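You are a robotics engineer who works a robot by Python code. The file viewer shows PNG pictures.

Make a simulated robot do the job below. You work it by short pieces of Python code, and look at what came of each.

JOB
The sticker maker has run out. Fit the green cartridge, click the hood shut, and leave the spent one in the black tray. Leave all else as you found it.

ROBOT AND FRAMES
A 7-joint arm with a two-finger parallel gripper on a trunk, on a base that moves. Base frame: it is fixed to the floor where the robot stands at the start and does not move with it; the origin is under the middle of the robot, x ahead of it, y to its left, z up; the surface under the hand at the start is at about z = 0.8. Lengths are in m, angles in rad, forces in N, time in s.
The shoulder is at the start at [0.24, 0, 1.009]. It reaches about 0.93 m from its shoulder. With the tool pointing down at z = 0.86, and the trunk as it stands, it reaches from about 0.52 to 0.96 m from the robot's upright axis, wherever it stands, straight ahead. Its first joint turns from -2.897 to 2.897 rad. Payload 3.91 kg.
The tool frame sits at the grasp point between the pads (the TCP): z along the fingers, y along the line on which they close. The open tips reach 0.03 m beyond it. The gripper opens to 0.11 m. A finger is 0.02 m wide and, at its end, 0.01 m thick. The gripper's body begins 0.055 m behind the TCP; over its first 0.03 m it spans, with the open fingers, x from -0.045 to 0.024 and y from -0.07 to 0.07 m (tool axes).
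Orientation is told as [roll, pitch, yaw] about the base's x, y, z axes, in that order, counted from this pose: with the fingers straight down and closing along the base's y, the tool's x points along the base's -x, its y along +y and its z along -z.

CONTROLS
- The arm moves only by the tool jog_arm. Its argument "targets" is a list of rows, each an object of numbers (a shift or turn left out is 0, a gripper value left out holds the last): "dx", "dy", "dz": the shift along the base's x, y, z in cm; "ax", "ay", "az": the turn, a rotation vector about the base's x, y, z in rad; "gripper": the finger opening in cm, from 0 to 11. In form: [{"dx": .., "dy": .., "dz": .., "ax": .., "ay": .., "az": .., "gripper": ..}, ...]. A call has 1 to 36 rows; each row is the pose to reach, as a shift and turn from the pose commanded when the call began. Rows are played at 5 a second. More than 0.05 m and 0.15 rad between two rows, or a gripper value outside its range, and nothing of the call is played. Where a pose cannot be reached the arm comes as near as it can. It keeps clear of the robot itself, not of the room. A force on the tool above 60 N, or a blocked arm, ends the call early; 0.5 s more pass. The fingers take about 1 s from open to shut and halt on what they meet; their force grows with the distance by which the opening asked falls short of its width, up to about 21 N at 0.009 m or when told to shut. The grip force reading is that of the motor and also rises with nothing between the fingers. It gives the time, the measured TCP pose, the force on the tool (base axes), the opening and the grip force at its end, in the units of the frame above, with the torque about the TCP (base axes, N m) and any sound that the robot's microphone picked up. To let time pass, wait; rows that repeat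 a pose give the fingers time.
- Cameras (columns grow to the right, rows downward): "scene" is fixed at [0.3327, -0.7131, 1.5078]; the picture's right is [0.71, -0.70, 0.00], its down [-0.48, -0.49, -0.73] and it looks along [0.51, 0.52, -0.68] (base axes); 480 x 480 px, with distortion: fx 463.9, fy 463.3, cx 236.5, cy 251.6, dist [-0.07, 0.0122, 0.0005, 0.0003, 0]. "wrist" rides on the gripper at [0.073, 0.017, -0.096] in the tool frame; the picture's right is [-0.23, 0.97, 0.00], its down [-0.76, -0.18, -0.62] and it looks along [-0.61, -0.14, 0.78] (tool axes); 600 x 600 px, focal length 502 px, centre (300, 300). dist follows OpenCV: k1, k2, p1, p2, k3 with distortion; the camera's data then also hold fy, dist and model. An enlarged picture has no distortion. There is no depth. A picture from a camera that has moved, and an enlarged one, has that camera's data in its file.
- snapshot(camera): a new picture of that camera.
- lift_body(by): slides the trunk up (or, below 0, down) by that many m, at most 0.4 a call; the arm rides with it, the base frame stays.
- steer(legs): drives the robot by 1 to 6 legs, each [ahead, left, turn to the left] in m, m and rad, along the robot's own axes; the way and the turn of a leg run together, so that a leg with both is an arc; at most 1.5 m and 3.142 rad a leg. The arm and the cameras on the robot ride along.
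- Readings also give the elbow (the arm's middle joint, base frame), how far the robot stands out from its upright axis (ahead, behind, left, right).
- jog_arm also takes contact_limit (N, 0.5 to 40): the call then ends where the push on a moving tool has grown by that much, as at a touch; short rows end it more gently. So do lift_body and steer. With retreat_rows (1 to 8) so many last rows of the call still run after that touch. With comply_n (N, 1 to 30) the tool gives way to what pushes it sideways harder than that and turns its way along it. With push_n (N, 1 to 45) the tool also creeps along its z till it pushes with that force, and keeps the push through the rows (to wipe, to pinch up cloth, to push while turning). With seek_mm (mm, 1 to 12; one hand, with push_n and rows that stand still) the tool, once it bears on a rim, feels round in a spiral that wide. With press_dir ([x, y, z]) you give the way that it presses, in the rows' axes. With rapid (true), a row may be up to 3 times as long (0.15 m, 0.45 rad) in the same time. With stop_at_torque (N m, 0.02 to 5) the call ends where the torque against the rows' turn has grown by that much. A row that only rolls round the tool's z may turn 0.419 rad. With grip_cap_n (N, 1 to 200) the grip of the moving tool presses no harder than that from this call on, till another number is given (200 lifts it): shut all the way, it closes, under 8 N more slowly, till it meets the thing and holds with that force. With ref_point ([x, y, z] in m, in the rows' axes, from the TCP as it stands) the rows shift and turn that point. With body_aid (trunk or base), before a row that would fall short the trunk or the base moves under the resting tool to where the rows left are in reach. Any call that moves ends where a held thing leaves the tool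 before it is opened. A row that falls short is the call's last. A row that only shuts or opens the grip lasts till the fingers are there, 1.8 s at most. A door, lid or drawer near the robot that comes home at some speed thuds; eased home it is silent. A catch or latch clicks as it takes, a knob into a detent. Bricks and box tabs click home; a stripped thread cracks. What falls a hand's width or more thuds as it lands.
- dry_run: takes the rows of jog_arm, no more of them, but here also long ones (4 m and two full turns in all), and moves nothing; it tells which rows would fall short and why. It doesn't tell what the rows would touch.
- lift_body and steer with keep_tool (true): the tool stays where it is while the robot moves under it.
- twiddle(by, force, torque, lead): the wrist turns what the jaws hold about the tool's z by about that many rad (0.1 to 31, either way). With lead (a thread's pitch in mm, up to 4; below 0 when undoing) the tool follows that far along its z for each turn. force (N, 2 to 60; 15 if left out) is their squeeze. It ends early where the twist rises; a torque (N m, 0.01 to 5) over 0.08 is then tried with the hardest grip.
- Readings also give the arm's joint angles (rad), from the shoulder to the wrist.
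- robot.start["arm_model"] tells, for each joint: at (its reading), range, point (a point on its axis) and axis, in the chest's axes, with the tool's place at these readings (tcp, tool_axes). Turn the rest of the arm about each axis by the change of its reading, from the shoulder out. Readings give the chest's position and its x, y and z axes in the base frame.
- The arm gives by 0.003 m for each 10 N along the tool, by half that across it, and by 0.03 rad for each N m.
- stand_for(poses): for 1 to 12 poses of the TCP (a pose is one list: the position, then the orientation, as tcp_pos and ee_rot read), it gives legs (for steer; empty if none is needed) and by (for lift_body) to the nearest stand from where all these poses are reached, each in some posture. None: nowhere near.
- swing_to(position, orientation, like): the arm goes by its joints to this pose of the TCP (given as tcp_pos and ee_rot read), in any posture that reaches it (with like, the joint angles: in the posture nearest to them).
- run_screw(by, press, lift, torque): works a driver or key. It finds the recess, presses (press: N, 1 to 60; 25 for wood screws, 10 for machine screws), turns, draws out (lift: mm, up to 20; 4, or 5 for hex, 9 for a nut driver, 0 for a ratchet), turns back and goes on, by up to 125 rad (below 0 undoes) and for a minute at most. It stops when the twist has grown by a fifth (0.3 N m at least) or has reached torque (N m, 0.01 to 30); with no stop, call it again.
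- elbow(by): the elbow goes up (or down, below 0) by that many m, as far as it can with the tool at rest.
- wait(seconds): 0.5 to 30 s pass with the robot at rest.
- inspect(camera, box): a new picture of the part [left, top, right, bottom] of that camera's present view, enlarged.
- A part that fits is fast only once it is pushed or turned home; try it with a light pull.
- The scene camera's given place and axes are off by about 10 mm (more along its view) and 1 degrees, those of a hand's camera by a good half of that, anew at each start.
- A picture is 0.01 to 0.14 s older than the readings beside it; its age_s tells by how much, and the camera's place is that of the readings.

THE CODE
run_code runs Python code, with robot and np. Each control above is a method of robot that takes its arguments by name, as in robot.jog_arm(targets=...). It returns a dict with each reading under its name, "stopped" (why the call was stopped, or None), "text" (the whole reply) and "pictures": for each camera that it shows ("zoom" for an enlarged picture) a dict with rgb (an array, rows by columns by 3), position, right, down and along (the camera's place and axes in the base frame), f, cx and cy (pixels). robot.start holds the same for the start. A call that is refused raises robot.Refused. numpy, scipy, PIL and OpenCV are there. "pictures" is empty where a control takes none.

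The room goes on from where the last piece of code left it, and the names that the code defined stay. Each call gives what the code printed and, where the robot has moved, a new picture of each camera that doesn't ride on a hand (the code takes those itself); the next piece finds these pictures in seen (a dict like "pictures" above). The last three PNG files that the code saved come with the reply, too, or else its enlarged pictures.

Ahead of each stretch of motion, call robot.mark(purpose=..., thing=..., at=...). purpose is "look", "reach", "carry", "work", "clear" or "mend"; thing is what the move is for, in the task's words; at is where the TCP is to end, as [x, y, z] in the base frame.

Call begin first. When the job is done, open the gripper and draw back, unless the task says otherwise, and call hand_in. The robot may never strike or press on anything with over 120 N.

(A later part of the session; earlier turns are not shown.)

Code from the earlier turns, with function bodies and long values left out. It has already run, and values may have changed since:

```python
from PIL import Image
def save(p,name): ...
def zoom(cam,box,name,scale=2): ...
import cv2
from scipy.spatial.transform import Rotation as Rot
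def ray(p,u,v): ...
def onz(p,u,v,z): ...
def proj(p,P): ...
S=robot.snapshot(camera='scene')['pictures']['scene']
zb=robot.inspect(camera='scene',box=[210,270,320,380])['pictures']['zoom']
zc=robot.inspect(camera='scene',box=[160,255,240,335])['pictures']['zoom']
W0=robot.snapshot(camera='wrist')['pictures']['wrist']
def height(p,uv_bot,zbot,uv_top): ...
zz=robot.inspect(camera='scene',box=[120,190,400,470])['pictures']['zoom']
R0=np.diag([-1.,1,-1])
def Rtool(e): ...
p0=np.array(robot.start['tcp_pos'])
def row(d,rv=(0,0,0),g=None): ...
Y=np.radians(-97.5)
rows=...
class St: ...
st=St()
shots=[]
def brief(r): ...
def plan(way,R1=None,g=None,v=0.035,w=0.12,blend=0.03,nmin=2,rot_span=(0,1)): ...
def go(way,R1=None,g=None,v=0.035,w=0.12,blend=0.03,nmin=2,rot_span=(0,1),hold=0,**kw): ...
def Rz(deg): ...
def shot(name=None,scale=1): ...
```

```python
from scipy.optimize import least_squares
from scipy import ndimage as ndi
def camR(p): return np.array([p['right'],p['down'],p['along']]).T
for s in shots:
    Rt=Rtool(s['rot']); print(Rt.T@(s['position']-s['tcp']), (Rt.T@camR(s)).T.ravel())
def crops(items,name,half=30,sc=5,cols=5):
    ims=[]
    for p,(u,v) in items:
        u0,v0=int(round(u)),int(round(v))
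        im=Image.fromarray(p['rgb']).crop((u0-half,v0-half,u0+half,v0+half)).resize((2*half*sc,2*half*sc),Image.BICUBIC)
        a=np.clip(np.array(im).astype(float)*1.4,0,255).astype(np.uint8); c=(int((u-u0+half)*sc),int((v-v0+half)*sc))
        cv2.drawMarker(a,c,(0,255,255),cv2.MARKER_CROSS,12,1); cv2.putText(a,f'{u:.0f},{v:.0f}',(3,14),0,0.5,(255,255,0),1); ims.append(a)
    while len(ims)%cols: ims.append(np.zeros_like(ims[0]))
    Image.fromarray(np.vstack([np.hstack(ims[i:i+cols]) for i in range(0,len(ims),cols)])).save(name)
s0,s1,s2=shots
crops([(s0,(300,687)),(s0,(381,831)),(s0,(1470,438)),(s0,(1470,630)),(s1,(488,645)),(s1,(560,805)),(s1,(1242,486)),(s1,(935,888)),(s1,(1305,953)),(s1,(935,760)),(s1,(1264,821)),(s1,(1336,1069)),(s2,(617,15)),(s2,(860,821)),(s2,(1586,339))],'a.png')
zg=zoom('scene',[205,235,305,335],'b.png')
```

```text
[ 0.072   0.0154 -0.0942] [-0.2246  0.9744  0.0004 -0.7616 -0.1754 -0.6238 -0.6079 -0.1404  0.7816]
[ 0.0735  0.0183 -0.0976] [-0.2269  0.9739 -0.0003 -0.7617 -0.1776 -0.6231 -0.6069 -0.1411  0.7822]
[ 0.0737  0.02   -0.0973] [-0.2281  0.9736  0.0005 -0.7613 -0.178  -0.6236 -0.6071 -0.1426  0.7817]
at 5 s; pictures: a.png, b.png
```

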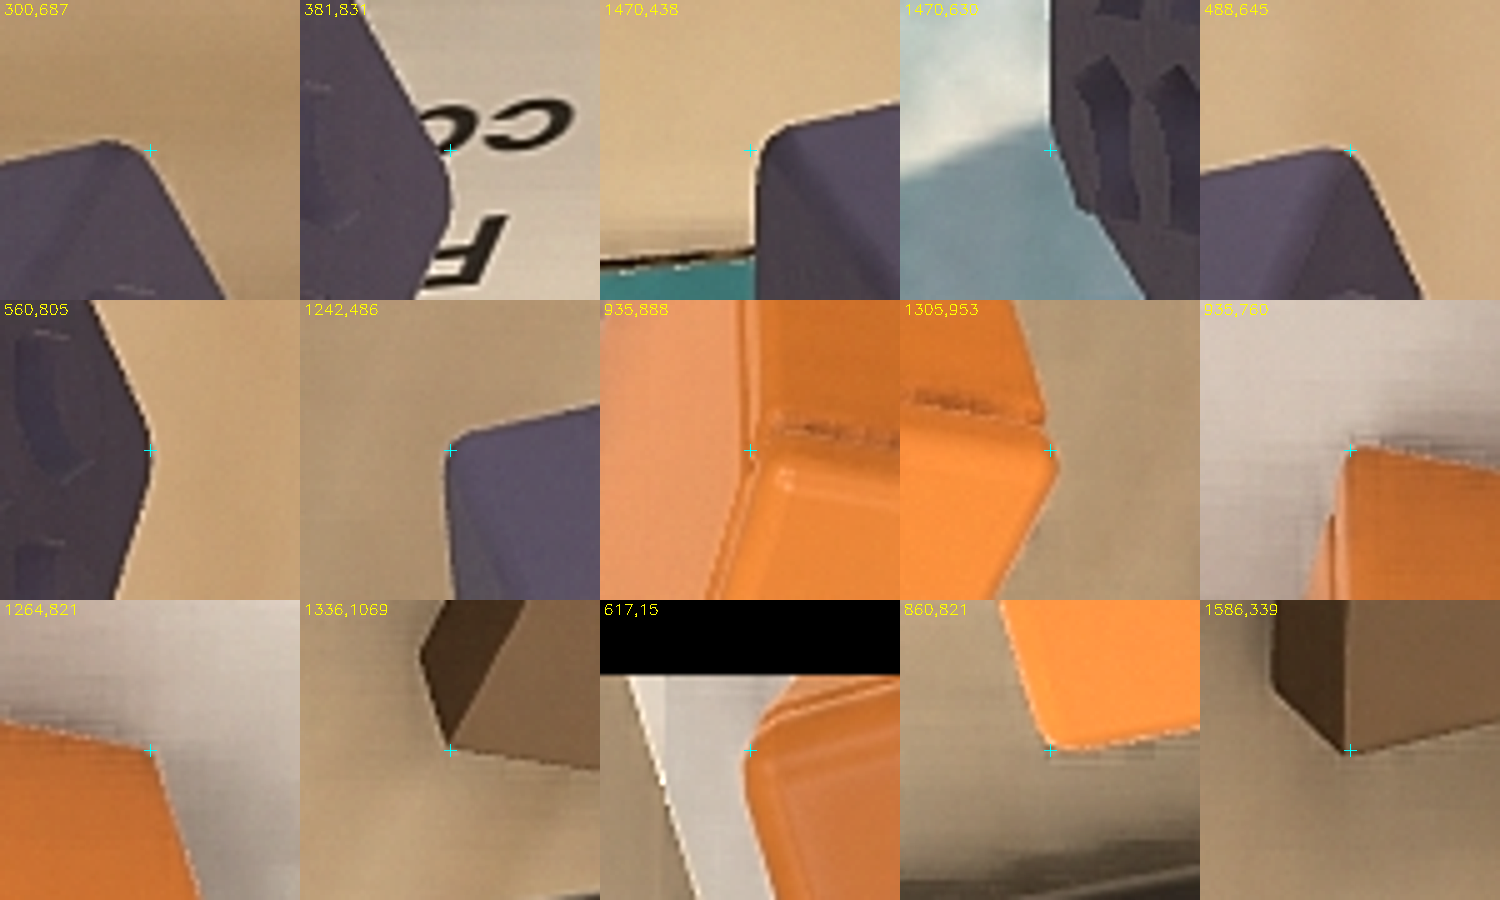

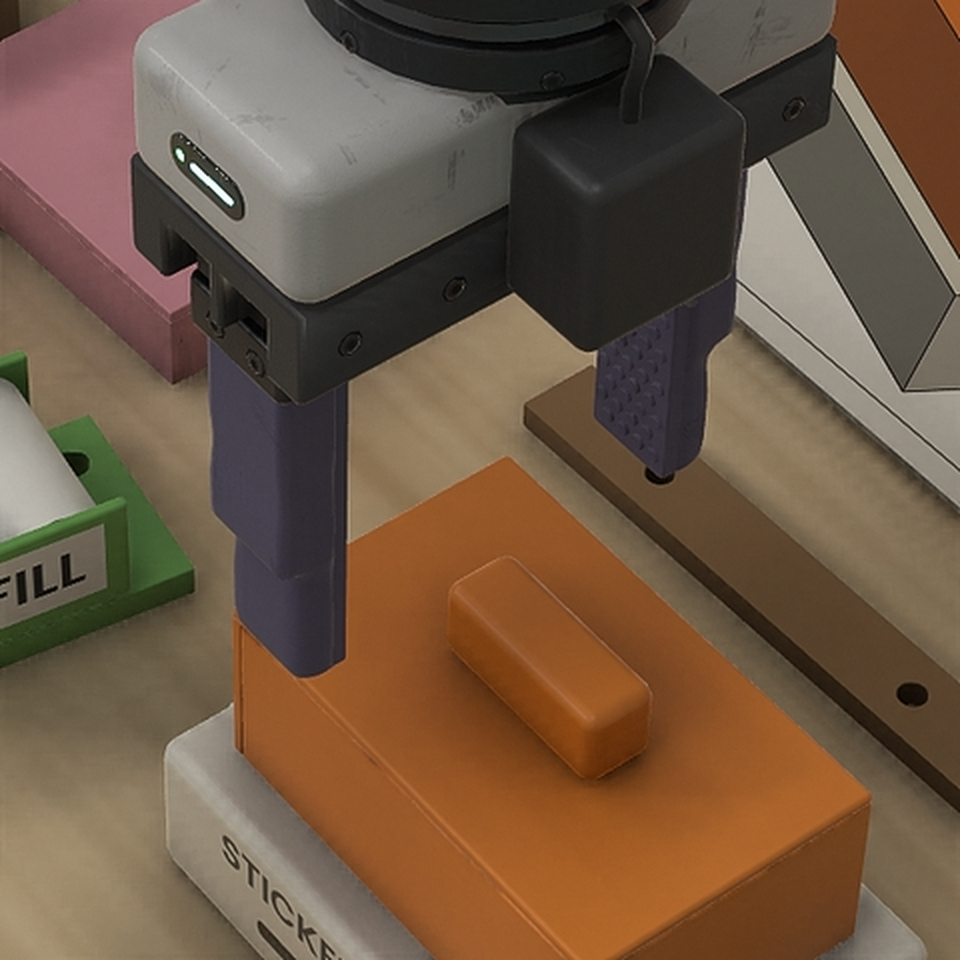

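```python
r=robot.snapshot(camera='wrist'); print(r.keys()); print(r['text']); print({k:v for k,v in r['pictures']['wrist'].items() if k!='rgb'})
print(st.last['text']); print({c:{k:v for k,v in p.items() if k!='rgb'} for c,p in st.last['pictures'].items()})
AM=robot.start['arm_model']
def fk(r):
    q=np.array(r['joint angles'])-np.array(AM['at']); p=np.array(AM['tcp']); R=np.array(AM['tool_axes']).T
    for i in range(6,-1,-1):
        Q=Rot.from_rotvec(np.array(AM['axis'][i])*q[i]).as_matrix(); c=np.array(AM['point'][i]); p=c+Q@(p-c); R=Q@R
    C=np.array(r['chest axes']).T
    return np.array(r['chest position'])+C@p, Rot.from_matrix(C@R@R0).as_euler('xyz')
print(fk(robot.start),fk(st.last))
for s in shots: print(s['position'], s['position']-Rtool(s['rot'])@np.array([0.073,0.017,-0.096]))
```

```text
dict_keys(['stopped', 'text', 'taken', 'pictures'])
taken
{'position': array([ 0.7598, -0.2977,  1.0587]), 'right': array([ 0.9361, -0.3516, -0.002 ]), 'down': array([-0.2732, -0.7309,  0.6255]), 'along': array([-0.2214, -0.585 , -0.7802]), 'f': 501.6, 'cx': 300.0, 'cy': 300.0, 'age_s': 0.032}
time: 4.9
tcp_pos: [0.7302, -0.3684, 0.9616]
ee_rot: [-0.002, -0.002, -1.7]
ft_force: [-0.5, 0.0, -0.1]
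moment: [0.02, 0.02, 0.0]
gripper_width: 0.0702
gripper_force: 0.0
joint angles: [0.026, 1.803, 1.464, 1.197, -1.754, -1.752, 0.447]
elbow: [0.5884, -0.0437, 1.0937]
joints allow a turn about the tool's z of: [2.443, -3.491]
trunk travel left (down, up): [-0.524, 0.158]
robot x, y, heading: [0.0006, 0.0012, 0.006]
stands out: [0.79, 0.34, 0.34, 0.415]
chest position: [0.1393, -0.0005, 1.0092]
chest axes: [[1.0, 0.0001, 0.0], [-0.0001, 1.0, 0.0], [0.0, 0.0, 1.0]]
{}
(array([0.6328, 0.1371, 0.989 ]), array([-0.0005, -0.0008,  0.0002])) (array([ 0.7309, -0.3692,  0.962 ]), array([-0.0024, -0.0017, -1.6994]))
[0.5616 0.1556 1.0839] [0.6347 0.1383 0.988 ]
[ 0.6984 -0.1539  1.0794] [ 0.7048 -0.2282  0.9831]
[ 0.7598 -0.2977  1.0587] [ 0.7333 -0.3681  0.9629]
at 5 s; pictures: none, as the robot has not moved
```

```python
Cw0=Rot.from_matrix(np.mean([Rtool(s['rot']).T@camR(s) for s in shots],0)).as_matrix(); cw0=np.array([0.073,0.017,-0.096])
Cs0=Rot.from_matrix(camR(S)).as_matrix(); cs0=S['position']
poses={0:(np.array([0.6337,0.1382,0.9886]),Rtool([-0.001,-0.001,0])),1:(np.array([0.7044,-0.2284,0.9823]),Rtool([0,0.002,-1.256])),2:(np.array([0.7314,-0.3686,0.9622]),Rtool([-0.002,-0.002,-1.700]))}
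class Par:
    def __init__(s): s.n={}; s.x=[]; s.sig=[]
    def add(s,k,v,sig):
        v=np.atleast_1d(v).astype(float); s.n[k]=slice(len(s.x),len(s.x)+len(v)); s.x+=list(v); s.sig+=list(np.broadcast_to(sig,v.shape))
    def d(s,x): return {k:x[i] for k,i in s.n.items()}
def rvm(v): return Rot.from_rotvec(v).as_matrix()
def toolpose(D,i): return poses[i][0]+D['e%d'%i][:3], rvm(D['e%d'%i][3:])@poses[i][1]
def pw_tool(D,P):
    q=(np.array(P)-cw0-D['w'][:3])@(rvm(D['w'][3:])@Cw0); return 900+1504.7*q[...,:2]/q[...,2:]
def pw(D,i,P):
    t,R=toolpose(D,i); return pw_tool(D,(np.array(P)-t)@R)
def ps(D,z,P):
    q=(np.array(P)-cs0-D['s'][:3])@(rvm(D['s'][3:])@Cs0); return np.array([z['cx'],z['cy']])+z['f']*q[...,:2]/q[...,2:]
def loc(c,x,y,z):
    return np.array([c[0]+x*np.cos(c[2])-y*np.sin(c[2]),c[1]+x*np.sin(c[2])+y*np.cos(c[2]),z])
def mkpar():
    A=Par(); A.add('w',np.zeros(6),[.005]*3+[.01]*3); A.add('s',np.zeros(6),[.012]*3+[.017]*3)
    for i in poses: A.add('e%d'%i,np.zeros(6),[.0007]*3+[.002]*3)
    A.add('f',[0.0105,0,0.03],[.001,.0005,.0007])
    A.add('m',[0.73,-0.365,-0.13],[.1,.1,.3]); A.add('hood',[0.033,0.053,0.875,0.835],.05)
    A.add('c',[0.715,-0.215,-0.28],[.1,.1,.3]); A.add('cart',[0.045,0.025,0.806],.05)
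    A.add('st',[0.82,-0.36,-0.13],[.1,.1,.3]); A.add('strip',[0.01,0.075,0.806,0.04],.05); A.add('tz',[0.8],.02)
    A.add('pk',[0.78,-0.2,0.82],.1)
    return A
def fing(D,sx,sy,w): return np.array([sx*D['f'][0],sy*(w/2+D['f'][1]),D['f'][2]])
def res0(D):
    o=[]
    for sx,sy,w,uv in [(1,-1,.11,(297,683)),(-1,-1,.11,(382,840)),(1,1,.11,(1471,434)),(-1,1,.11,(1470,628)),(1,-1,.07,(488,643)),(-1,-1,.07,(561,805)),(1,1,.07,(1241,483))]:
        o+=list((pw_tool(D,fing(D,sx,sy,w))-uv)/2)
    H=lambda sx,sy,k=2: loc(D['m'],sx*D['hood'][0],sy*D['hood'][1],D['hood'][k])
    C=lambda sx,sy,z=None: loc(D['c'],sx*D['cart'][0],sy*D['cart'][1],D['cart'][2] if z is None else z)
    T=lambda sx,sy,z=None: loc(D['st'],sx*D['strip'][0],sy*D['strip'][1],D['strip'][2] if z is None else z)
    Th=lambda sy: loc(D['st'],0,sy*D['strip'][3],D['strip'][2]); tz=D['tz'][0]
    pkb=np.r_[D['pk'][:2],tz]
    for i,P,uv in [(1,H(-1,1),(936,894)),(1,H(1,1),(1308,956)),(1,H(-1,1,3),(934,758)),(1,H(1,1,3),(1265,821)),(2,H(-1,1),(614,16)),(2,H(-1,-1),(859,823)),
                   (1,C(-1,-1),(729,233)),(1,C(1,-1),(1203,423)),(1,C(1,1),(1352,138)),(1,T(-1,-1),(1335,1068)),(1,T(-1,1),(1620,533)),(1,T(1,1),(1715,551)),(1,T(-1,1,tz),(1611,520)),(1,Th(1),(1585,694)),(2,Th(-1),(1660,97)),(2,T(-1,-1),(1585,340)),(2,T(1,-1),(1711,311)),(2,T(-1,-1,tz),(1570,327)),(1,pkb,(1482,148)),(1,D['pk'],(1526,180))]:
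        o+=list((pw(D,i,P)-uv)/2)
    t,R=toolpose(D,2)
    for z,P,uv in [(zb,H(-1,1),(85,123)),(zb,H(1,1),(209,54)),(zb,H(1,-1),(373,208)),(zb,H(-1,-1),(244,286)),(zb,H(-1,-1,3),(242,349)),(zb,Th(1),(277,62.5)),(zb,Th(-1),(391,162.5)),(zb,T(-1,1),(216,31)),(zb,T(1,-1),(460,201)),(zb,T(-1,-1,tz),(429,229)),
                   (zc,C(-1,-1,tz),(147,346)),(zc,C(1,-1),(391,236)),(zc,C(-1,1),(86,231)),(zc,C(1,1),(327,139)),(zc,pkb,(379,120)),
                   (zg,t+R@fing(D,1,1,.07),(297.5,209)),(zg,t+R@fing(D,-1,1,.07),(333.5,239)),(zg,t+R@fing(D,-1,-1,.07),(173,329.5))]:
        o+=list((ps(D,z,P)-uv)/1.2)
    return o
def solve(A,fs):
    x0=np.array(A.x); sg=np.array(A.sig)
    def F(u):
        D=A.d(x0+u*sg); return np.concatenate([np.ravel(f(D)) for f in fs]+[u])
    s=least_squares(F,np.zeros(len(x0)),loss='soft_l1',f_scale=2)
    sd=np.sqrt(np.diag(np.linalg.inv(s.jac.T@s.jac)))*sg
    return A.d(x0+s.x*sg),A.d(sd)
D,SD=solve(mkpar(),[res0])
for k in D: print(k,D[k],SD[k])
print(np.round(res0(D),1))
```

```text
w [-0.0031  0.0017 -0.0017  0.0016 -0.0021 -0.0021] [0.0007 0.0006 0.001  0.0035 0.0042 0.0022]
s [ 0.0033 -0.0166  0.008   0.0048 -0.0071  0.0049] [0.0033 0.0033 0.0048 0.0044 0.0033 0.0031]
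e0 [-0. -0. -0.  0.  0.  0.] [0.0007 0.0007 0.0007 0.002  0.002  0.002 ]
e1 [ 0.0001 -0.0003  0.0004 -0.0003 -0.0001  0.0003] [0.0006 0.0006 0.0006 0.0019 0.0018 0.0017]
e2 [-0.0001  0.0004 -0.0004  0.0002  0.0002 -0.0005] [0.0006 0.0007 0.0006 0.0019 0.0018 0.0018]
f [0.0097 0.0008 0.0301] [0.0001 0.0002 0.0007]
m [ 0.7476 -0.373  -0.1292] [0.0007 0.0008 0.0035]
hood [0.0337 0.0535 0.878  0.8365] [0.0002 0.0003 0.0011 0.0014]
c [ 0.7285 -0.2188 -0.2809] [0.0007 0.0008 0.0043]
cart [0.046  0.0258 0.8069] [0.0003 0.0002 0.0017]
st [ 0.8534 -0.3462 -0.1094] [0.0012 0.0009 0.0037]
strip [0.0099 0.0747 0.8065 0.0398] [0.0002 0.0004 0.0017 0.0003]
tz [0.8001] [0.0017]
pk [ 0.8044 -0.2075  0.8226] [0.001  0.0009 0.0018]
[-0.4  0.2  0.3 -0.2  0.3  0.   0.1  0.  -0.  -0.1  0.2 -0.1 -0.3  0.
  0.9 -0.6 -0.2  0.7 -0.   0.7 -0.6  0.1 -0.2  0.   0.2 -0.7 -0.3 -0.
 -0.1 -0.3 -0.1  0.   0.3 -0.1  1.1  0.  -0.   0.3 -0.4 -0.5 -0.4 -0.2
  0.1  0.1 -0.3  0.2 -0.5 -0.2  0.6  0.3  0.4 -0.2 -0.3  0.3 -0.6 -0.3
 -0.2 -0.5  0.4 -1.   1.   1.2 -1.2  0.7  0.4  0.6  0.4  0.3 -0.4  0.3
  0.5 -1.5 -1.   0.2  0.1 -0.2  1.1 -0.4  0.  -0.6 -0.6  0.8 -0.2  0.
  0.3 -0.4 -1.1  0.5  0.7  0. ]
at 5 s; pictures: none, as the robot has not moved
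```

```python
def wray(D,i,u,v):
    t,R=toolpose(D,i) if 'e%d'%i in D else poses[i]
    d=R@rvm(D['w'][3:])@Cw0@np.array([(u-900)/1504.7,(v-900)/1504.7,1]); return t+R@(cw0+D['w'][:3]),d
def wz(D,i,u,v,z):
    o,d=wray(D,i,u,v); return o+d*(z-o[2])/d[2]
def inl(c,P):
    d=np.array(P)[:2]-c[:2]; return np.array([d[0]*np.cos(c[2])+d[1]*np.sin(c[2]),-d[0]*np.sin(c[2])+d[1]*np.cos(c[2])])
hs=[inl(D['m'],wz(D,2,u,v,0.894)) for u,v in [(958,490),(1095,460),(1060,648)]]; print(hs)
assert abs(hs[0][0]+hs[1][0])<0.003
st.p=np.array([0.7313,-0.3682,0.9618])
def regpose():
    i=len(shots)-1; s=shots[i]; r=st.last; f,e=fk(r)
    Rm=Rot.from_matrix(np.mean([Rtool(r['ee_rot']),Rtool(e),camR(s)@Cw0.T],0)).as_matrix()
    c=s['position']-Rm@cw0; poses[i]=((np.array(r['tcp_pos'])+f+c)/3,Rm)
    print('pose',i,'read',np.array(r['tcp_pos']),'fk',f,'cam',c,'cmd',st.p,'rot',Rot.from_matrix(Rm@R0).as_euler('xyz'))
r=go([(0.7476,-0.373,0.935),(0.7476,-0.373,0.9115)],Rz(-97.4),g=3.6,v=0.018)
shot('a.png'); regpose()
zg3=zoom('scene',[215,260,315,360],'b.png')
```

```text
[array([-0.008,  0.001]), array([0.0079, 0.001 ]), array([ 0.0002, -0.0221])]
{'stopped': None, 'time': 6.1, 'tcp_pos': [0.7472, -0.3728, 0.9147], 'ee_rot': [-0.002, -0.002, -1.7], 'ft_force': [0.5, 0.5, -0.2], 'moment': [0.01, -0.02, -0.02], 'gripper_width': 0.0359, 'gripper_force': 0.1}
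  | joint angles: [0.038, 1.745, 1.522, 1.171, -1.714, -1.682, 0.478]
  | joints allow a turn about the tool's z of: [2.443, -3.491]
shot 3 (1800, 1800, 3) 1504.7 900.0 900.0 300.0
pose 3 read [ 0.7472 -0.3728  0.9147] fk [ 0.747  -0.3731  0.9142] cam [ 0.748  -0.3735  0.9136] cmd [ 0.7476 -0.373   0.9115] rot [-0.0011 -0.0018 -1.7003]
at 6 s; pictures: scene, a.png, b.png
```

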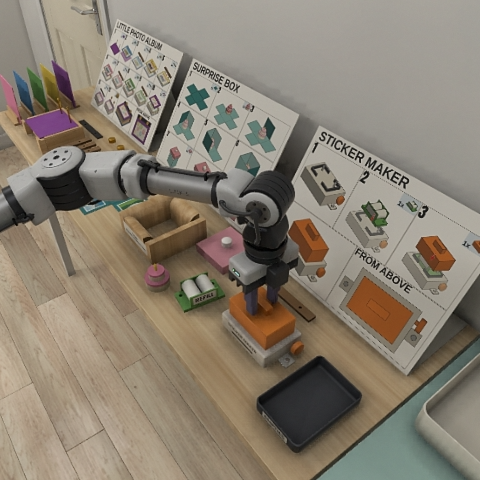

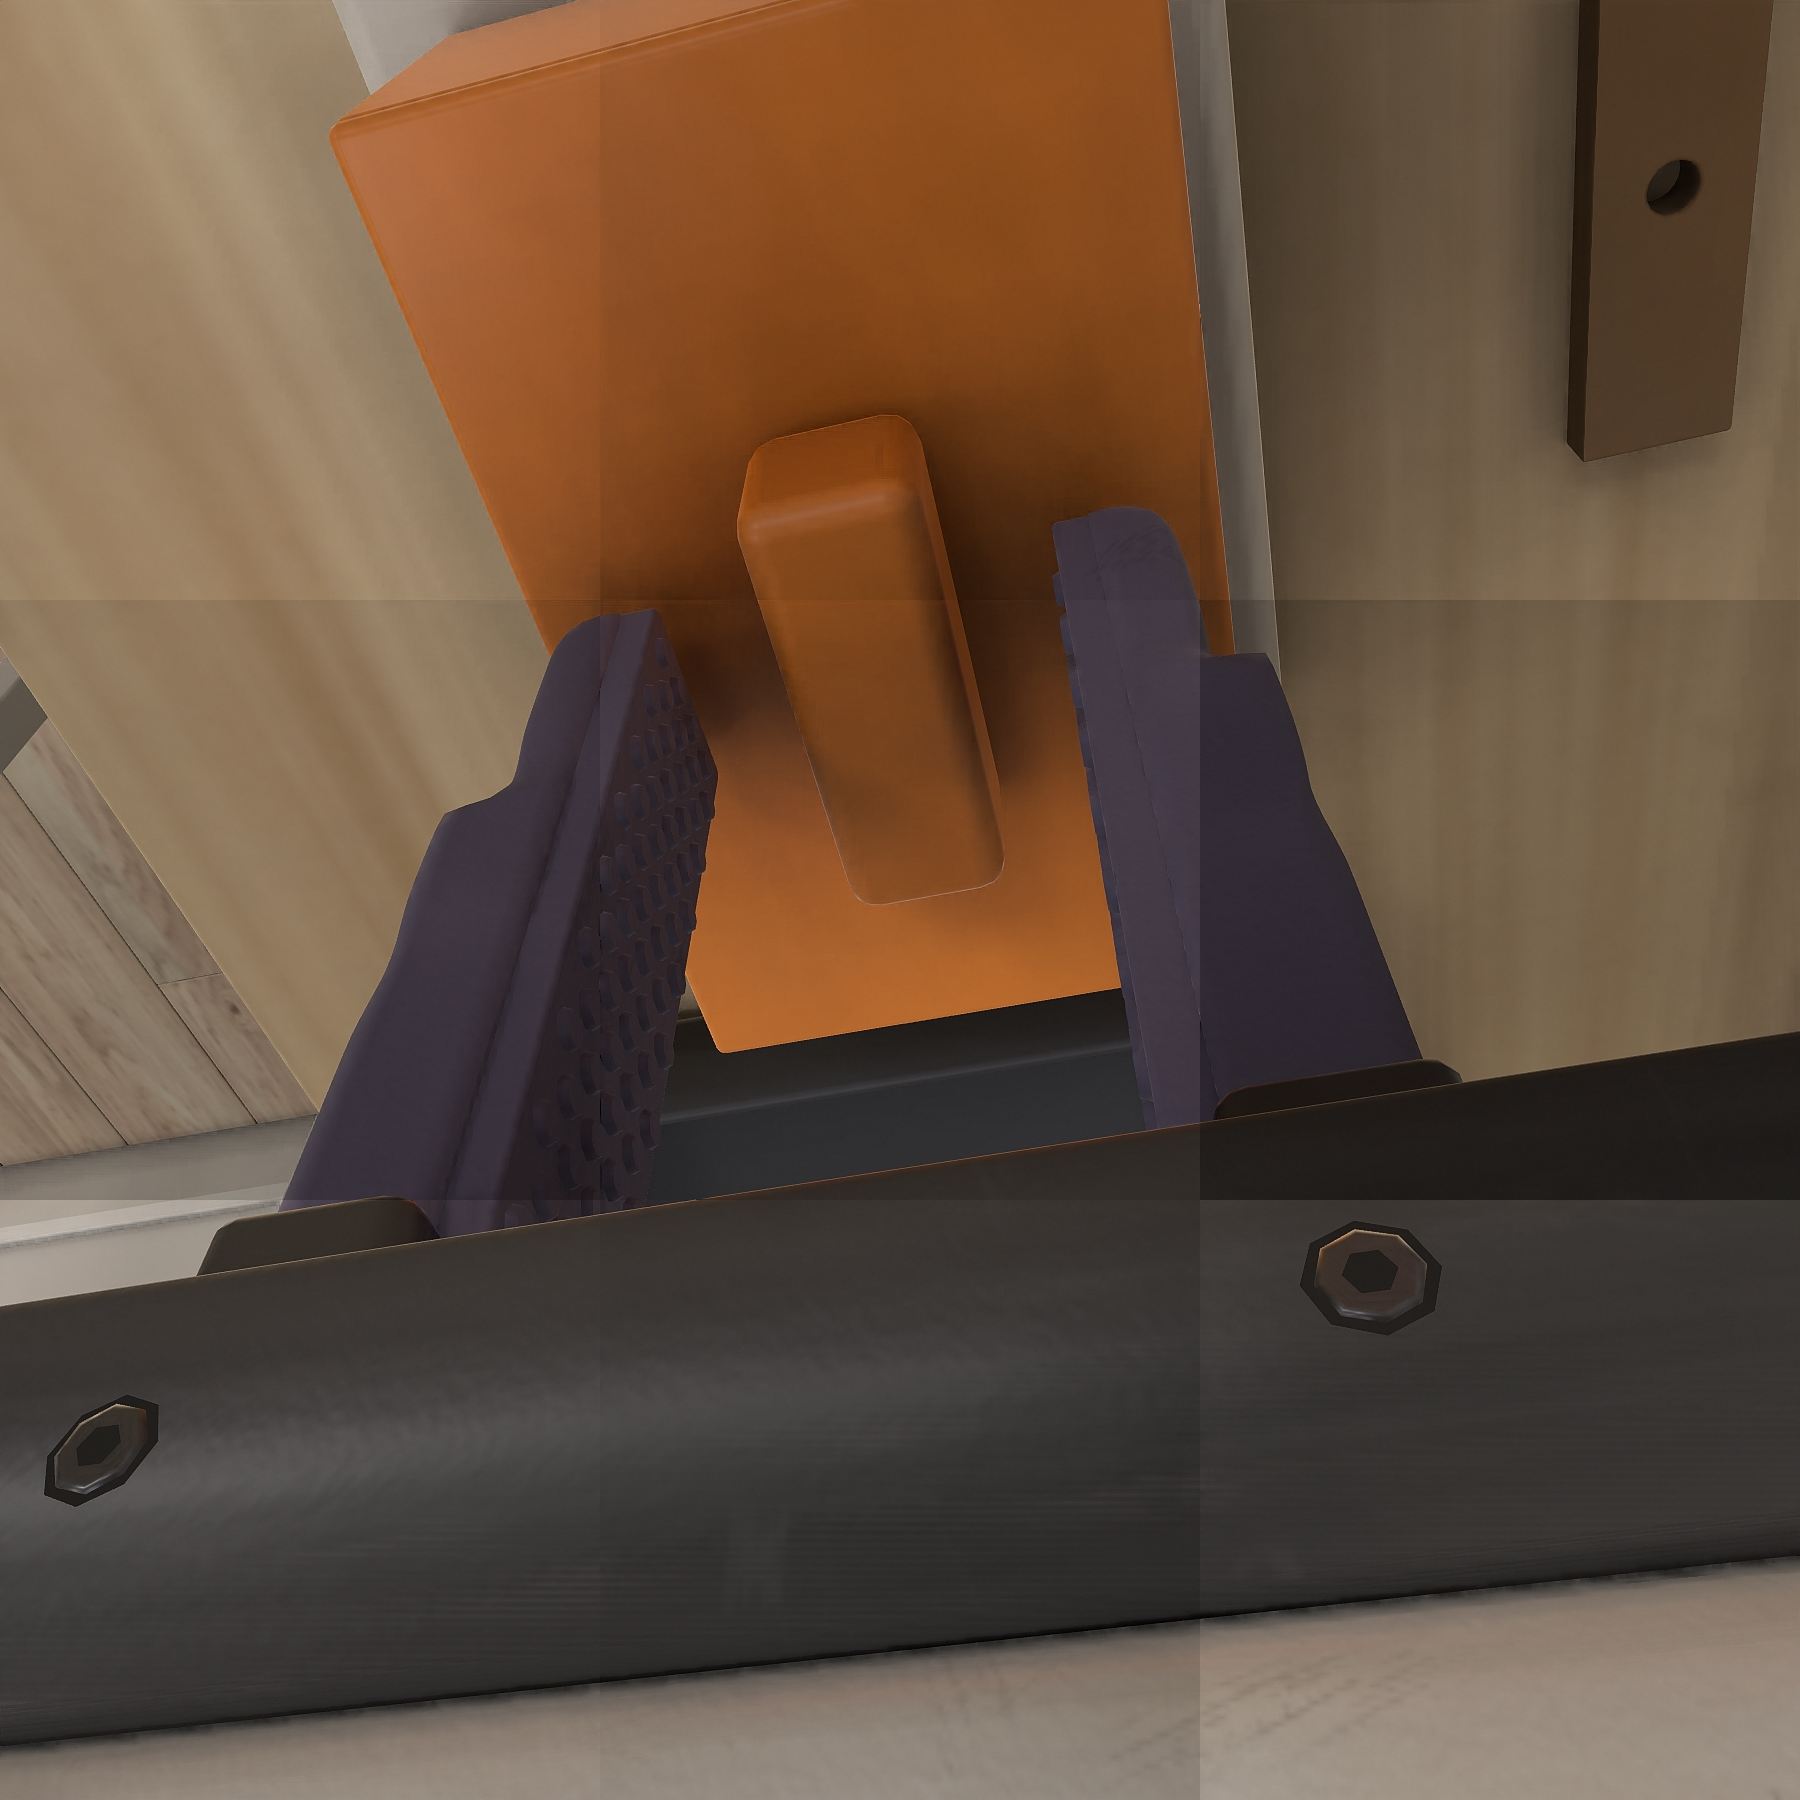

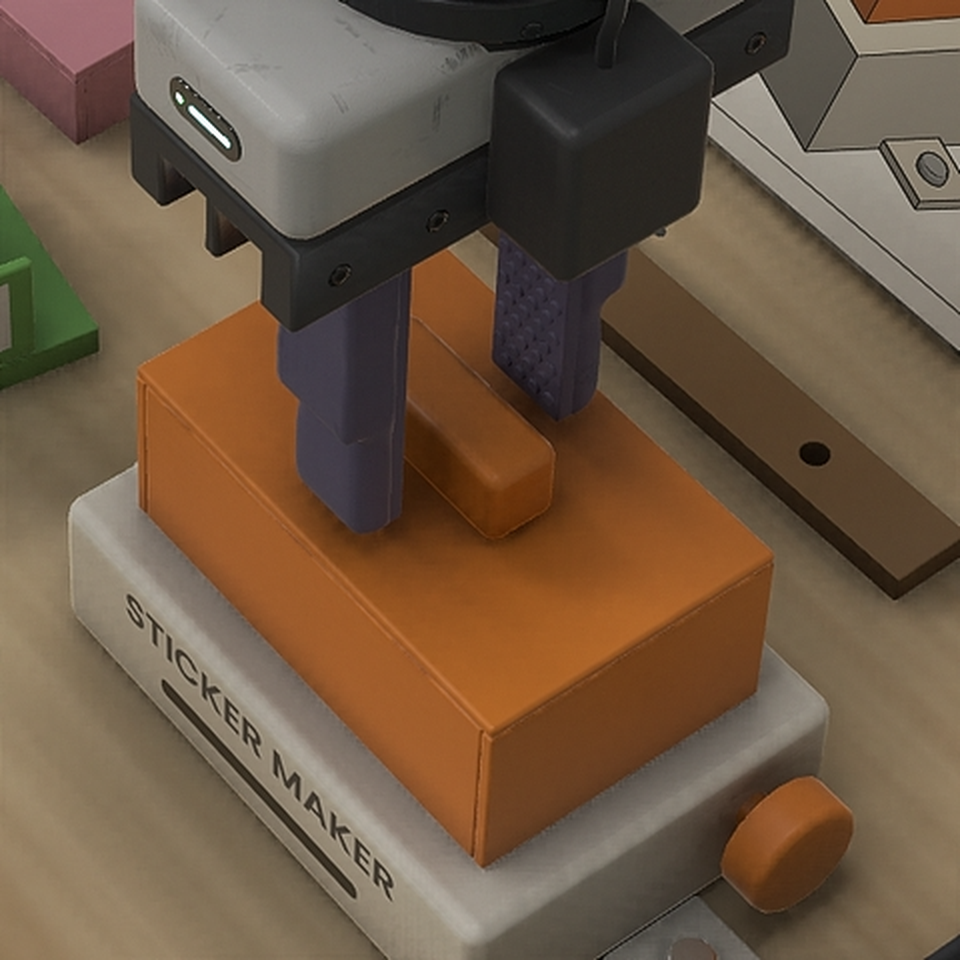

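```python
def mH(D,sx,sy,k=2): return loc(D['m'],sx*D['hood'][0],sy*D['hood'][1],D['hood'][k])
def mT(D,sx,sy,bot=False): return loc(D['st'],sx*D['strip'][0],sy*D['strip'][1],D['tz'][0] if bot else D['strip'][2])
def mTh(D,sy): return loc(D['st'],0,sy*D['strip'][3],D['strip'][2])
def res3(D):
    o=[]
    for sx,sy,w,uv in [(1,-1,.036,(656,607)),(-1,-1,.036,(719,774)),(1,1,.036,(1052,522))]:
        o+=list((pw_tool(D,fing(D,sx,sy,w))-uv)/2)
    for P,uv in [(mH(D,-1,1),(326,135)),(mH(D,-1,-1),(720,1055)),(mH(D,-1,1,3),(449,34)),(mTh(D,-1),(1673.5,187)),(mT(D,-1,-1),(1584,462)),(mT(D,1,-1),(1731,429)),(mT(D,-1,-1,True),(1567,442))]:
        o+=list((pw(D,3,P)-uv)/2)
    t,R=toolpose(D,3)
    for P,uv in [(fing(D,1,1,.036),(246.5,181)),(fing(D,-1,1,.036),(280,211)),(fing(D,-1,-1,.036),(201.5,256.5))]:
        o+=list((ps(D,zg3,t+R@P)-uv)/1.2)
    return o
D,SD=solve(mkpar(),[res0,res3])
for k in D: print(k,D[k],SD[k])
print(np.round(res3(D),1))
t,R=toolpose(D,3); print('hood top centre in tool',R.T@(mH(D,0,0)-t), R.T@(mH(D,0,1)-mH(D,0,-1)))
```

```text
w [-0.0028  0.0018 -0.0016  0.0019 -0.0045 -0.0019] [0.0005 0.0005 0.0008 0.0028 0.0033 0.0019]
s [ 0.0026 -0.0174  0.0081  0.0052 -0.0077  0.0047] [0.0027 0.0029 0.004  0.004  0.0029 0.0028]
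e0 [ 0.  0.  0. -0.  0.  0.] [0.0007 0.0007 0.0007 0.002  0.002  0.002 ]
e1 [ 0.0002 -0.0003  0.0003  0.0002  0.0002  0.0002] [0.0005 0.0006 0.0006 0.0018 0.0018 0.0017]
e2 [ 0.      0.0002 -0.0005  0.0002  0.0002 -0.0003] [0.0005 0.0005 0.0005 0.0018 0.0016 0.0016]
e3 [-0.0003  0.0001  0.0001 -0.0007  0.0004  0.0001] [0.0005 0.0005 0.0005 0.0018 0.0017 0.0016]
f [0.0097 0.0008 0.0301] [0.0001 0.0001 0.0007]
m [ 0.7477 -0.3734 -0.1302] [0.0005 0.0005 0.0029]
hood [0.0337 0.0536 0.8781 0.8361] [0.0002 0.0002 0.0009 0.0011]
c [ 0.7286 -0.219  -0.281 ] [0.0006 0.0006 0.0041]
cart [0.046  0.0258 0.807 ] [0.0003 0.0002 0.0013]
st [ 0.8534 -0.3465 -0.1097] [0.0009 0.0006 0.0033]
strip [0.0099 0.0748 0.8067 0.0399] [0.0001 0.0003 0.0013 0.0003]
tz [0.8001] [0.0013]
pk [ 0.8046 -0.2077  0.8225] [0.0008 0.0007 0.0016]
[ 0.4 -0.1 -0.3  0.1 -0.   0.5 -0.2 -1.  -0.2 -0.7 -0.6  1.7  0.3 -0.
 -0.1 -0.2 -0.2 -0.2  0.4  0.6 -0.2 -0.8 -0.6  0.1 -0.5  0.9]
hood top centre in tool [-0.0002  0.0007  0.0361] [ 0.1072  0.0001 -0.0003]
at 6 s; pictures: none, as the robot has not moved
```

```python
st.p=toolpose(D,3)[0].copy()
def grip(g,**kw):
    r=robot.jog_arm(targets=[{'gripper':g}],**kw); st.last=r; st.g=g; brief(r); return r
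d=np.array([0.7477,-0.3734,0.911])-st.p
r=robot.jog_arm(targets=[row(d,g=3.0),row(d,g=0)]); st.p=st.p+d; st.last=r; brief(r)
shot(); regpose()
robot.mark(purpose='work',thing='hood',at=[0.7477,-0.3734,0.962])
r=go([(0.7477,-0.3734,0.932)],v=0.004)
zoom('scene',[215,260,315,360],'b.png')
```

```text
{'stopped': None, 'time': 7.2, 'tcp_pos': [0.7479, -0.3732, 0.9106], 'ee_rot': [-0.002, -0.002, -1.7], 'ft_force': [0.4, 0.7, 0.1], 'moment': [0.02, 0.01, -0.02], 'gripper_width': 0.015, 'gripper_force': 20.8}
  | joint angles: [0.04, 1.74, 1.524, 1.168, -1.71, -1.679, 0.48]
  | joints allow a turn about the tool's z of: [2.443, -3.491]
shot 4 (1800, 1800, 3) 1504.7 900.0 900.0 300.0
pose 4 read [ 0.7479 -0.3732  0.9106] fk [ 0.7478 -0.3737  0.9109] cam [ 0.7493 -0.3727  0.9095] cmd [ 0.7477 -0.3734  0.911 ] rot [-0.0013 -0.0016 -1.6999]
{'stopped': None, 'time': 8.9, 'tcp_pos': [0.7483, -0.373, 0.9331], 'ee_rot': [-0.002, -0.002, -1.7], 'ft_force': [-0.6, -0.6, -0.3], 'moment': [-0.01, -0.04, -0.02], 'gripper_width': 0.015, 'gripper_force': 21.7}
  | joint angles: [0.049, 1.763, 1.499, 1.145, -1.721, -1.714, 0.489]
  | joints allow a turn about the tool's z of: [2.443, -3.491]
  | heard: pop
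at 9 s; pictures: scene, b.png
```

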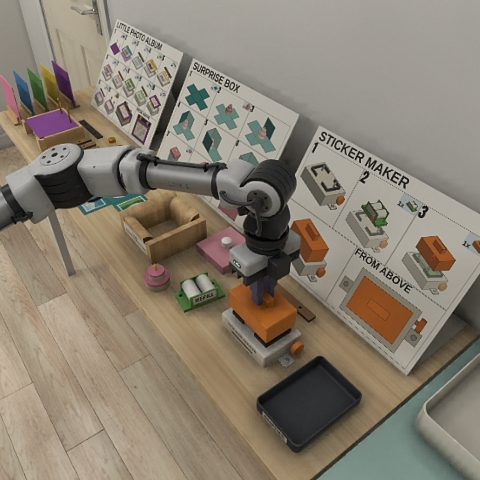

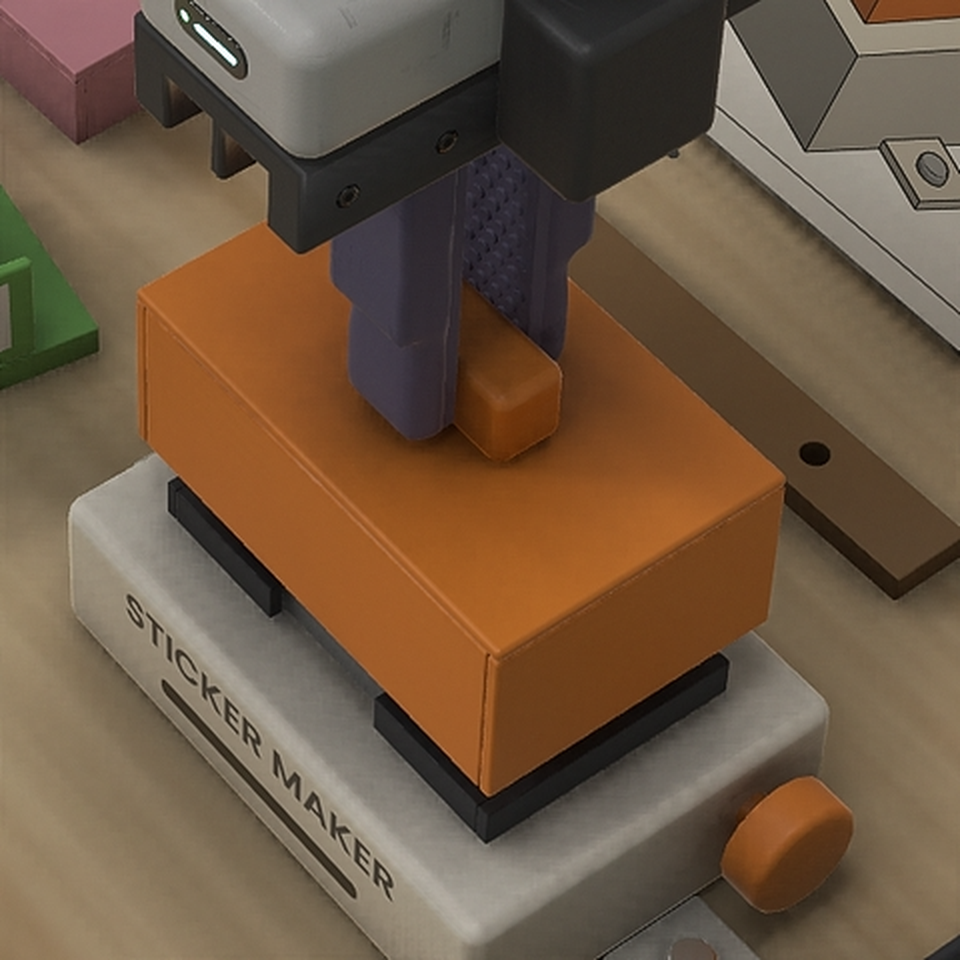

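```python
shot(); regpose()
print('edge',[inl(D['m'],wz(D,1,u,v,0.8)) for u,v in [(380,50),(377,650)]],[inl(D['m'],wz(D,2,u,v,0.8)) for u,v in [(64,252),(597,1213)]])
print('base front',[inl(D['m'],wz(D,1,u,v,0.803)) for u,v in [(888,635)]])
print('tray',[inl(D['m'],wz(D,2,u,v,0.8)) for u,v in [(650,890),(1270,776)]],[wz(D,2,u,v,0.8) for u,v in [(630,893),(1300,770)]])
print('cart',[inl(D['m'],loc(D['c'],a*0.046,b*0.026,0)) for a in (-1,1) for b in (-1,1)])
def sz(D,z,u,v,h):
    d=rvm(D['s'][3:])@Cs0@np.array([(u-z['cx'])/z['f'],(v-z['cy'])/z['f'],1]); o=cs0+D['s'][:3]; return o+d*(h-o[2])/d[2]
tr=np.array([sz(D,zz,u/2,v/2,0.822) for u,v in [(462,709),(682,554),(829,698),(603,874)]]); print(tr,tr.mean(0))
print('cake',sz(D,zz,133/2,318/2,0.8),sz(D,zz,93/2,318/2,0.8))
```

```text
shot 5 (1800, 1800, 3) 1504.7 900.0 900.0 300.0
pose 5 read [ 0.7483 -0.373   0.9331] fk [ 0.7472 -0.3739  0.9326] cam [ 0.749  -0.3725  0.9322] cmd [ 0.7477 -0.3734  0.932 ] rot [-0.0019 -0.0021 -1.7008]
edge [array([-0.1487,  0.1459]), array([-0.1487,  0.0315])] [array([-0.1489,  0.0332]), array([-0.1484, -0.2177])]
base front [array([-0.0446,  0.06  ])]
tray [array([-0.0986, -0.116 ]), array([ 0.0368, -0.1157])] [array([ 0.6303, -0.4748,  0.8   ]), array([ 0.7753, -0.4936,  0.8   ])]
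cart [array([-0.0884,  0.1318]), array([-0.0806,  0.1833]), array([0.0026, 0.118 ]), array([0.0104, 0.1694])]
[[ 0.6325 -0.4707  0.822 ]
 [ 0.7809 -0.4893  0.822 ]
 [ 0.7661 -0.592   0.822 ]
 [ 0.6197 -0.5714  0.822 ]] [ 0.6998 -0.5309  0.822 ]
cake [ 0.6867 -0.1301  0.8   ] [ 0.6686 -0.1126  0.8   ]
at 9 s; pictures: 086_zoom.png, 087_zoom.png, 088_zoom.png
```

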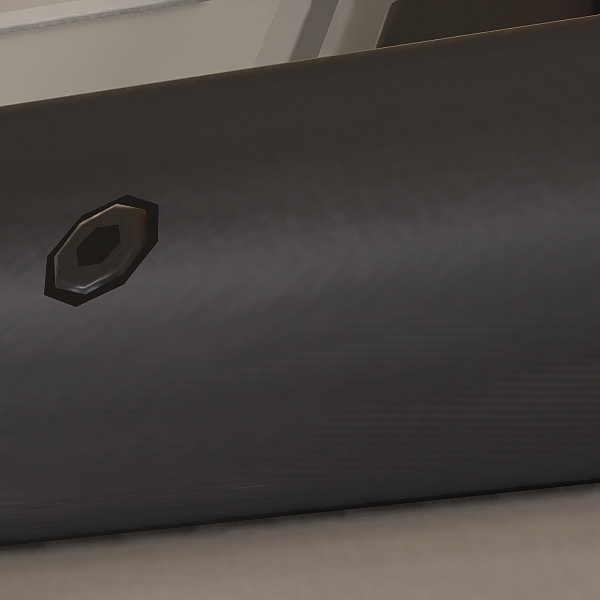

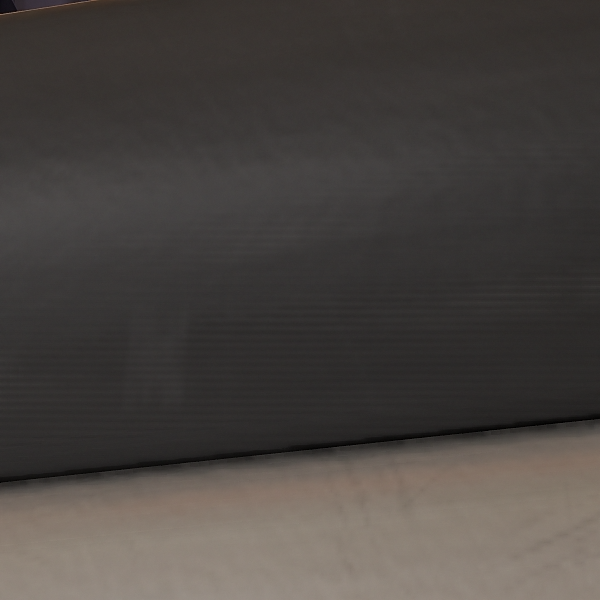

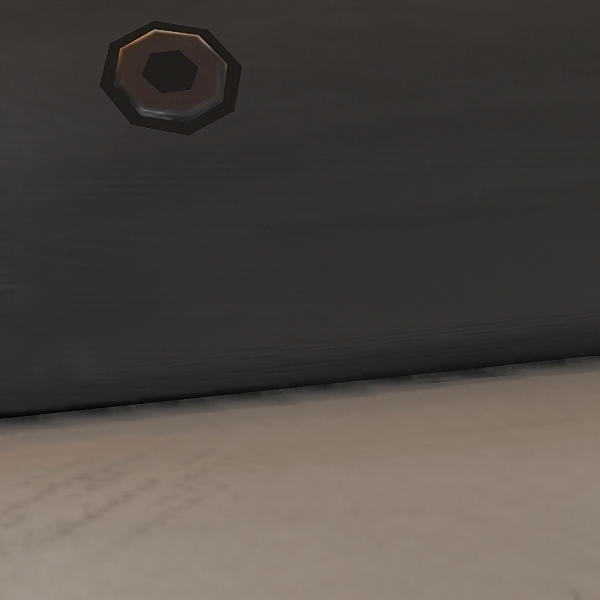

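```python
M=D['m'].copy()
HP=loc(M,-0.097,0.01,0.8745); print(HP)
robot.mark(purpose='carry',thing='hood',at=HP.tolist())
r=go([(0.7477,-0.3734,0.972),(HP[0],HP[1],0.972),(HP[0],HP[1],0.881)],v=0.022,blend=0.02)
r=go([(HP[0],HP[1],0.871)],v=0.002,contact_limit=3)
shot('a.png'); regpose()
Image.open('a.png').resize((900,900)).save('a.png')
zs=zoom('scene',[220,280,300,360],'b.png')
```

```text
[ 0.6529 -0.3509  0.8745]
{'stopped': None, 'time': 11.9, 'tcp_pos': [0.652, -0.351, 0.881], 'ee_rot': [-0.002, -0.002, -1.7], 'ft_force': [-0.1, 0.5, -0.8], 'moment': [0.02, -0.01, 0.0], 'gripper_width': 0.015, 'gripper_force': 21.1}
  | joint angles: [-0.119, 1.723, 1.522, 1.623, -1.728, -1.611, 0.188]
  | joints allow a turn about the tool's z of: [2.793, -3.316]
{'stopped': "stopped in row 6: the force on the tool changed by as much as was asked; the commanded pose now lies on the row's line, as far along as the tool got", 'time': 13.6, 'tcp_pos': [0.6528, -0.3515, 0.875], 'ee_rot': [-0.002, -0.002, -1.7], 'ft_force': [0.1, -0.2, -0.4], 'moment': [0.0, 0.0, -0.01], 'gripper_width': 0.015, 'gripper_force': 20.6}
  | joint angles: [-0.117, 1.712, 1.525, 1.628, -1.716, -1.606, 0.183]
  | joints allow a turn about the tool's z of: [2.793, -3.316]
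  | stopped in row 6: the force on the tool changed by as much as was asked; the commanded pose now lies on the row's line, as far along as the tool got
shot 6 (1800, 1800, 3) 1504.7 900.0 900.0 300.0
pose 6 read [ 0.6528 -0.3515  0.875 ] fk [ 0.6512 -0.3516  0.8754] cam [ 0.6529 -0.3507  0.8746] cmd [ 0.6528 -0.3515  0.875 ] rot [-0.0012 -0.0016 -1.7011]
at 14 s; pictures: scene, a.png, b.png
```

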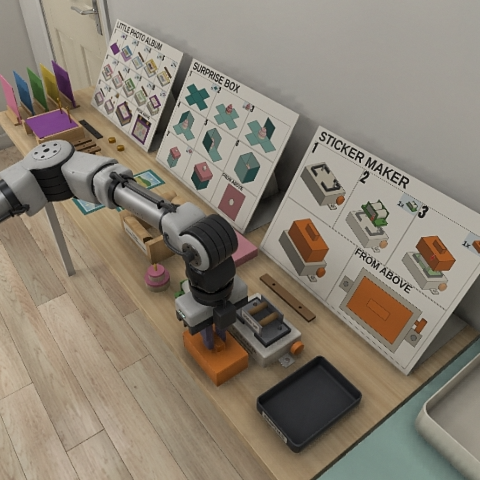

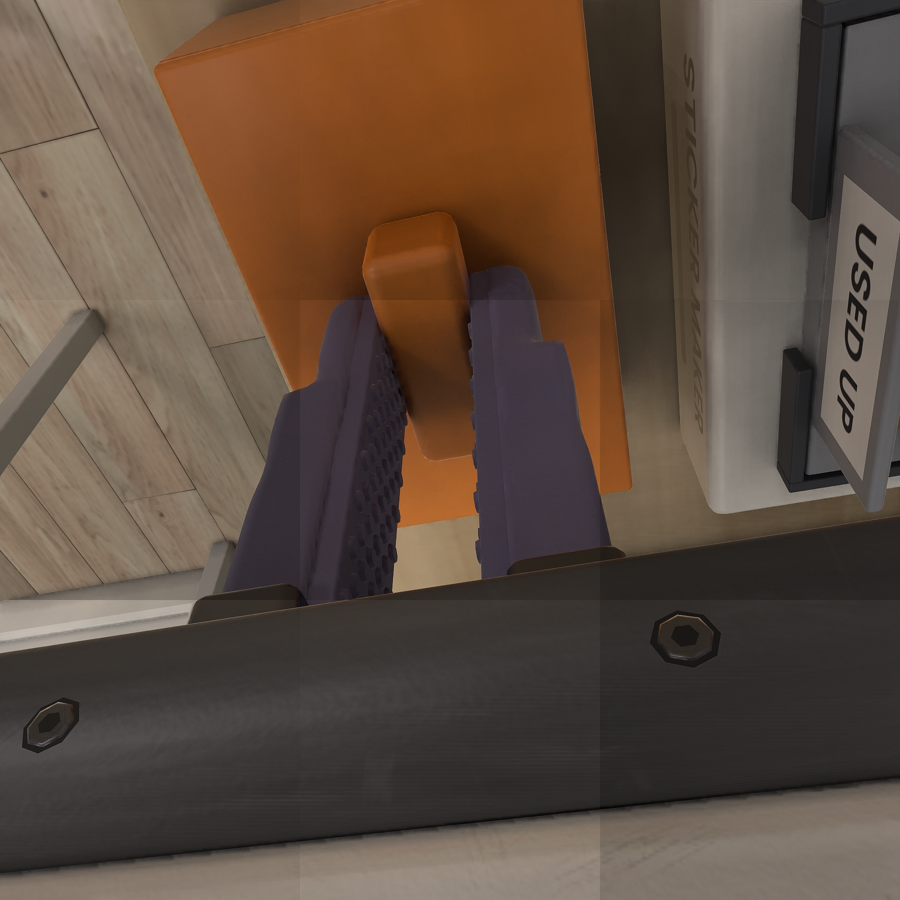

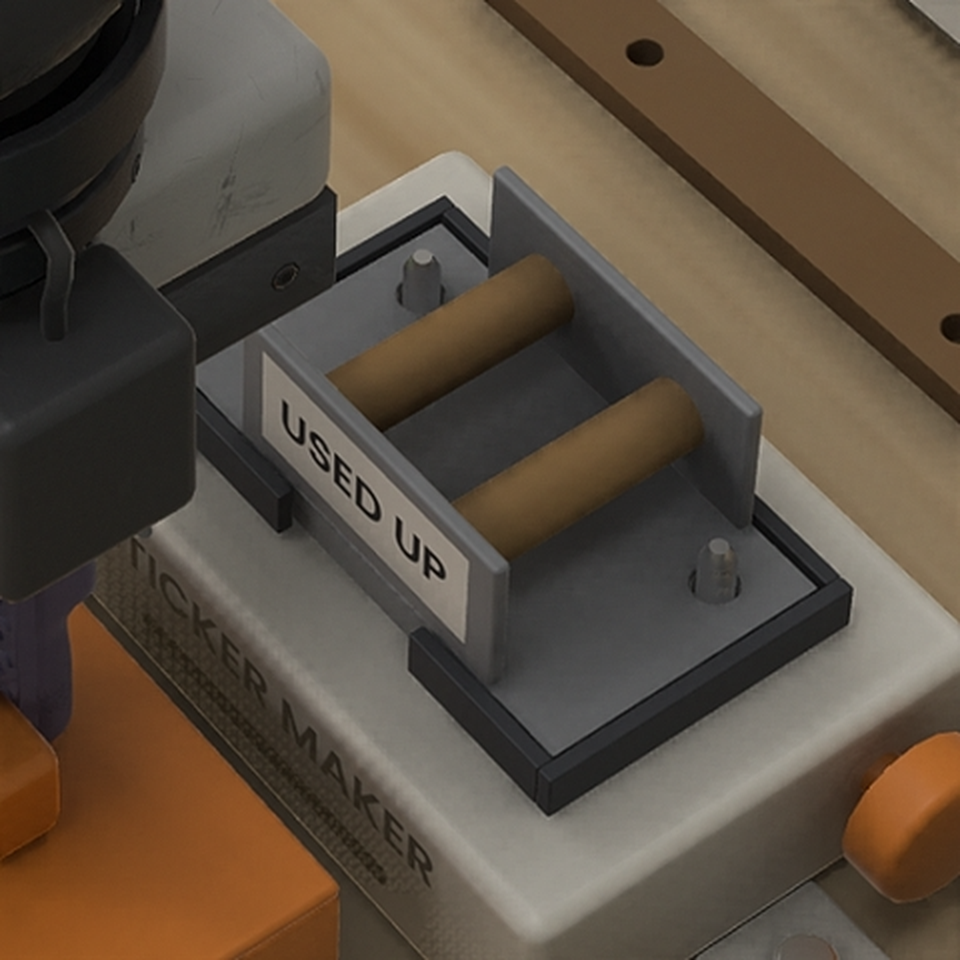

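```python
hood_set=poses[6][0].copy(); st.p=poses[6][0].copy()
robot.mark(purpose='clear',thing='hood',at=[HP[0],HP[1],0.92])
r=grip(3.6)
robot.mark(purpose='reach',thing='spent cartridge',at=[M[0],M[1],0.879])
r=go([(st.p[0],st.p[1],0.932),(M[0],M[1],0.932),(M[0],M[1],0.915)],g=7.4,v=0.025,blend=0.025)
shot('a.png'); regpose()
```

```text
{'stopped': None, 'time': 14.4, 'tcp_pos': [0.6528, -0.3515, 0.8749], 'ee_rot': [-0.002, -0.002, -1.7], 'ft_force': [0.2, -1.1, -0.6], 'moment': [-0.01, -0.02, -0.02], 'gripper_width': 0.036, 'gripper_force': 0.0}
  | mean force: [0.24, 0.02, 0.22]
  | joint angles: [-0.117, 1.712, 1.525, 1.628, -1.716, -1.606, 0.183]
  | joints allow a turn about the tool's z of: [2.793, -3.316]
{'stopped': None, 'time': 16.7, 'tcp_pos': [0.7469, -0.3722, 0.9146], 'ee_rot': [-0.002, -0.002, -1.7], 'ft_force': [-0.1, 0.3, -0.3], 'moment': [0.0, 0.01, 0.03], 'gripper_width': 0.074, 'gripper_force': 0.1}
  | joint angles: [0.04, 1.745, 1.522, 1.168, -1.714, -1.682, 0.48]
  | joints allow a turn about the tool's z of: [2.443, -3.491]
shot 7 (1800, 1800, 3) 1504.7 900.0 900.0 300.0
pose 7 read [ 0.7469 -0.3722  0.9146] fk [ 0.7474 -0.3728  0.9143] cam [ 0.7479 -0.3726  0.9145] cmd [ 0.7477 -0.3734  0.915 ] rot [-0.0015 -0.0016 -1.7002]
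at 17 s; pictures: scene, a.png
```

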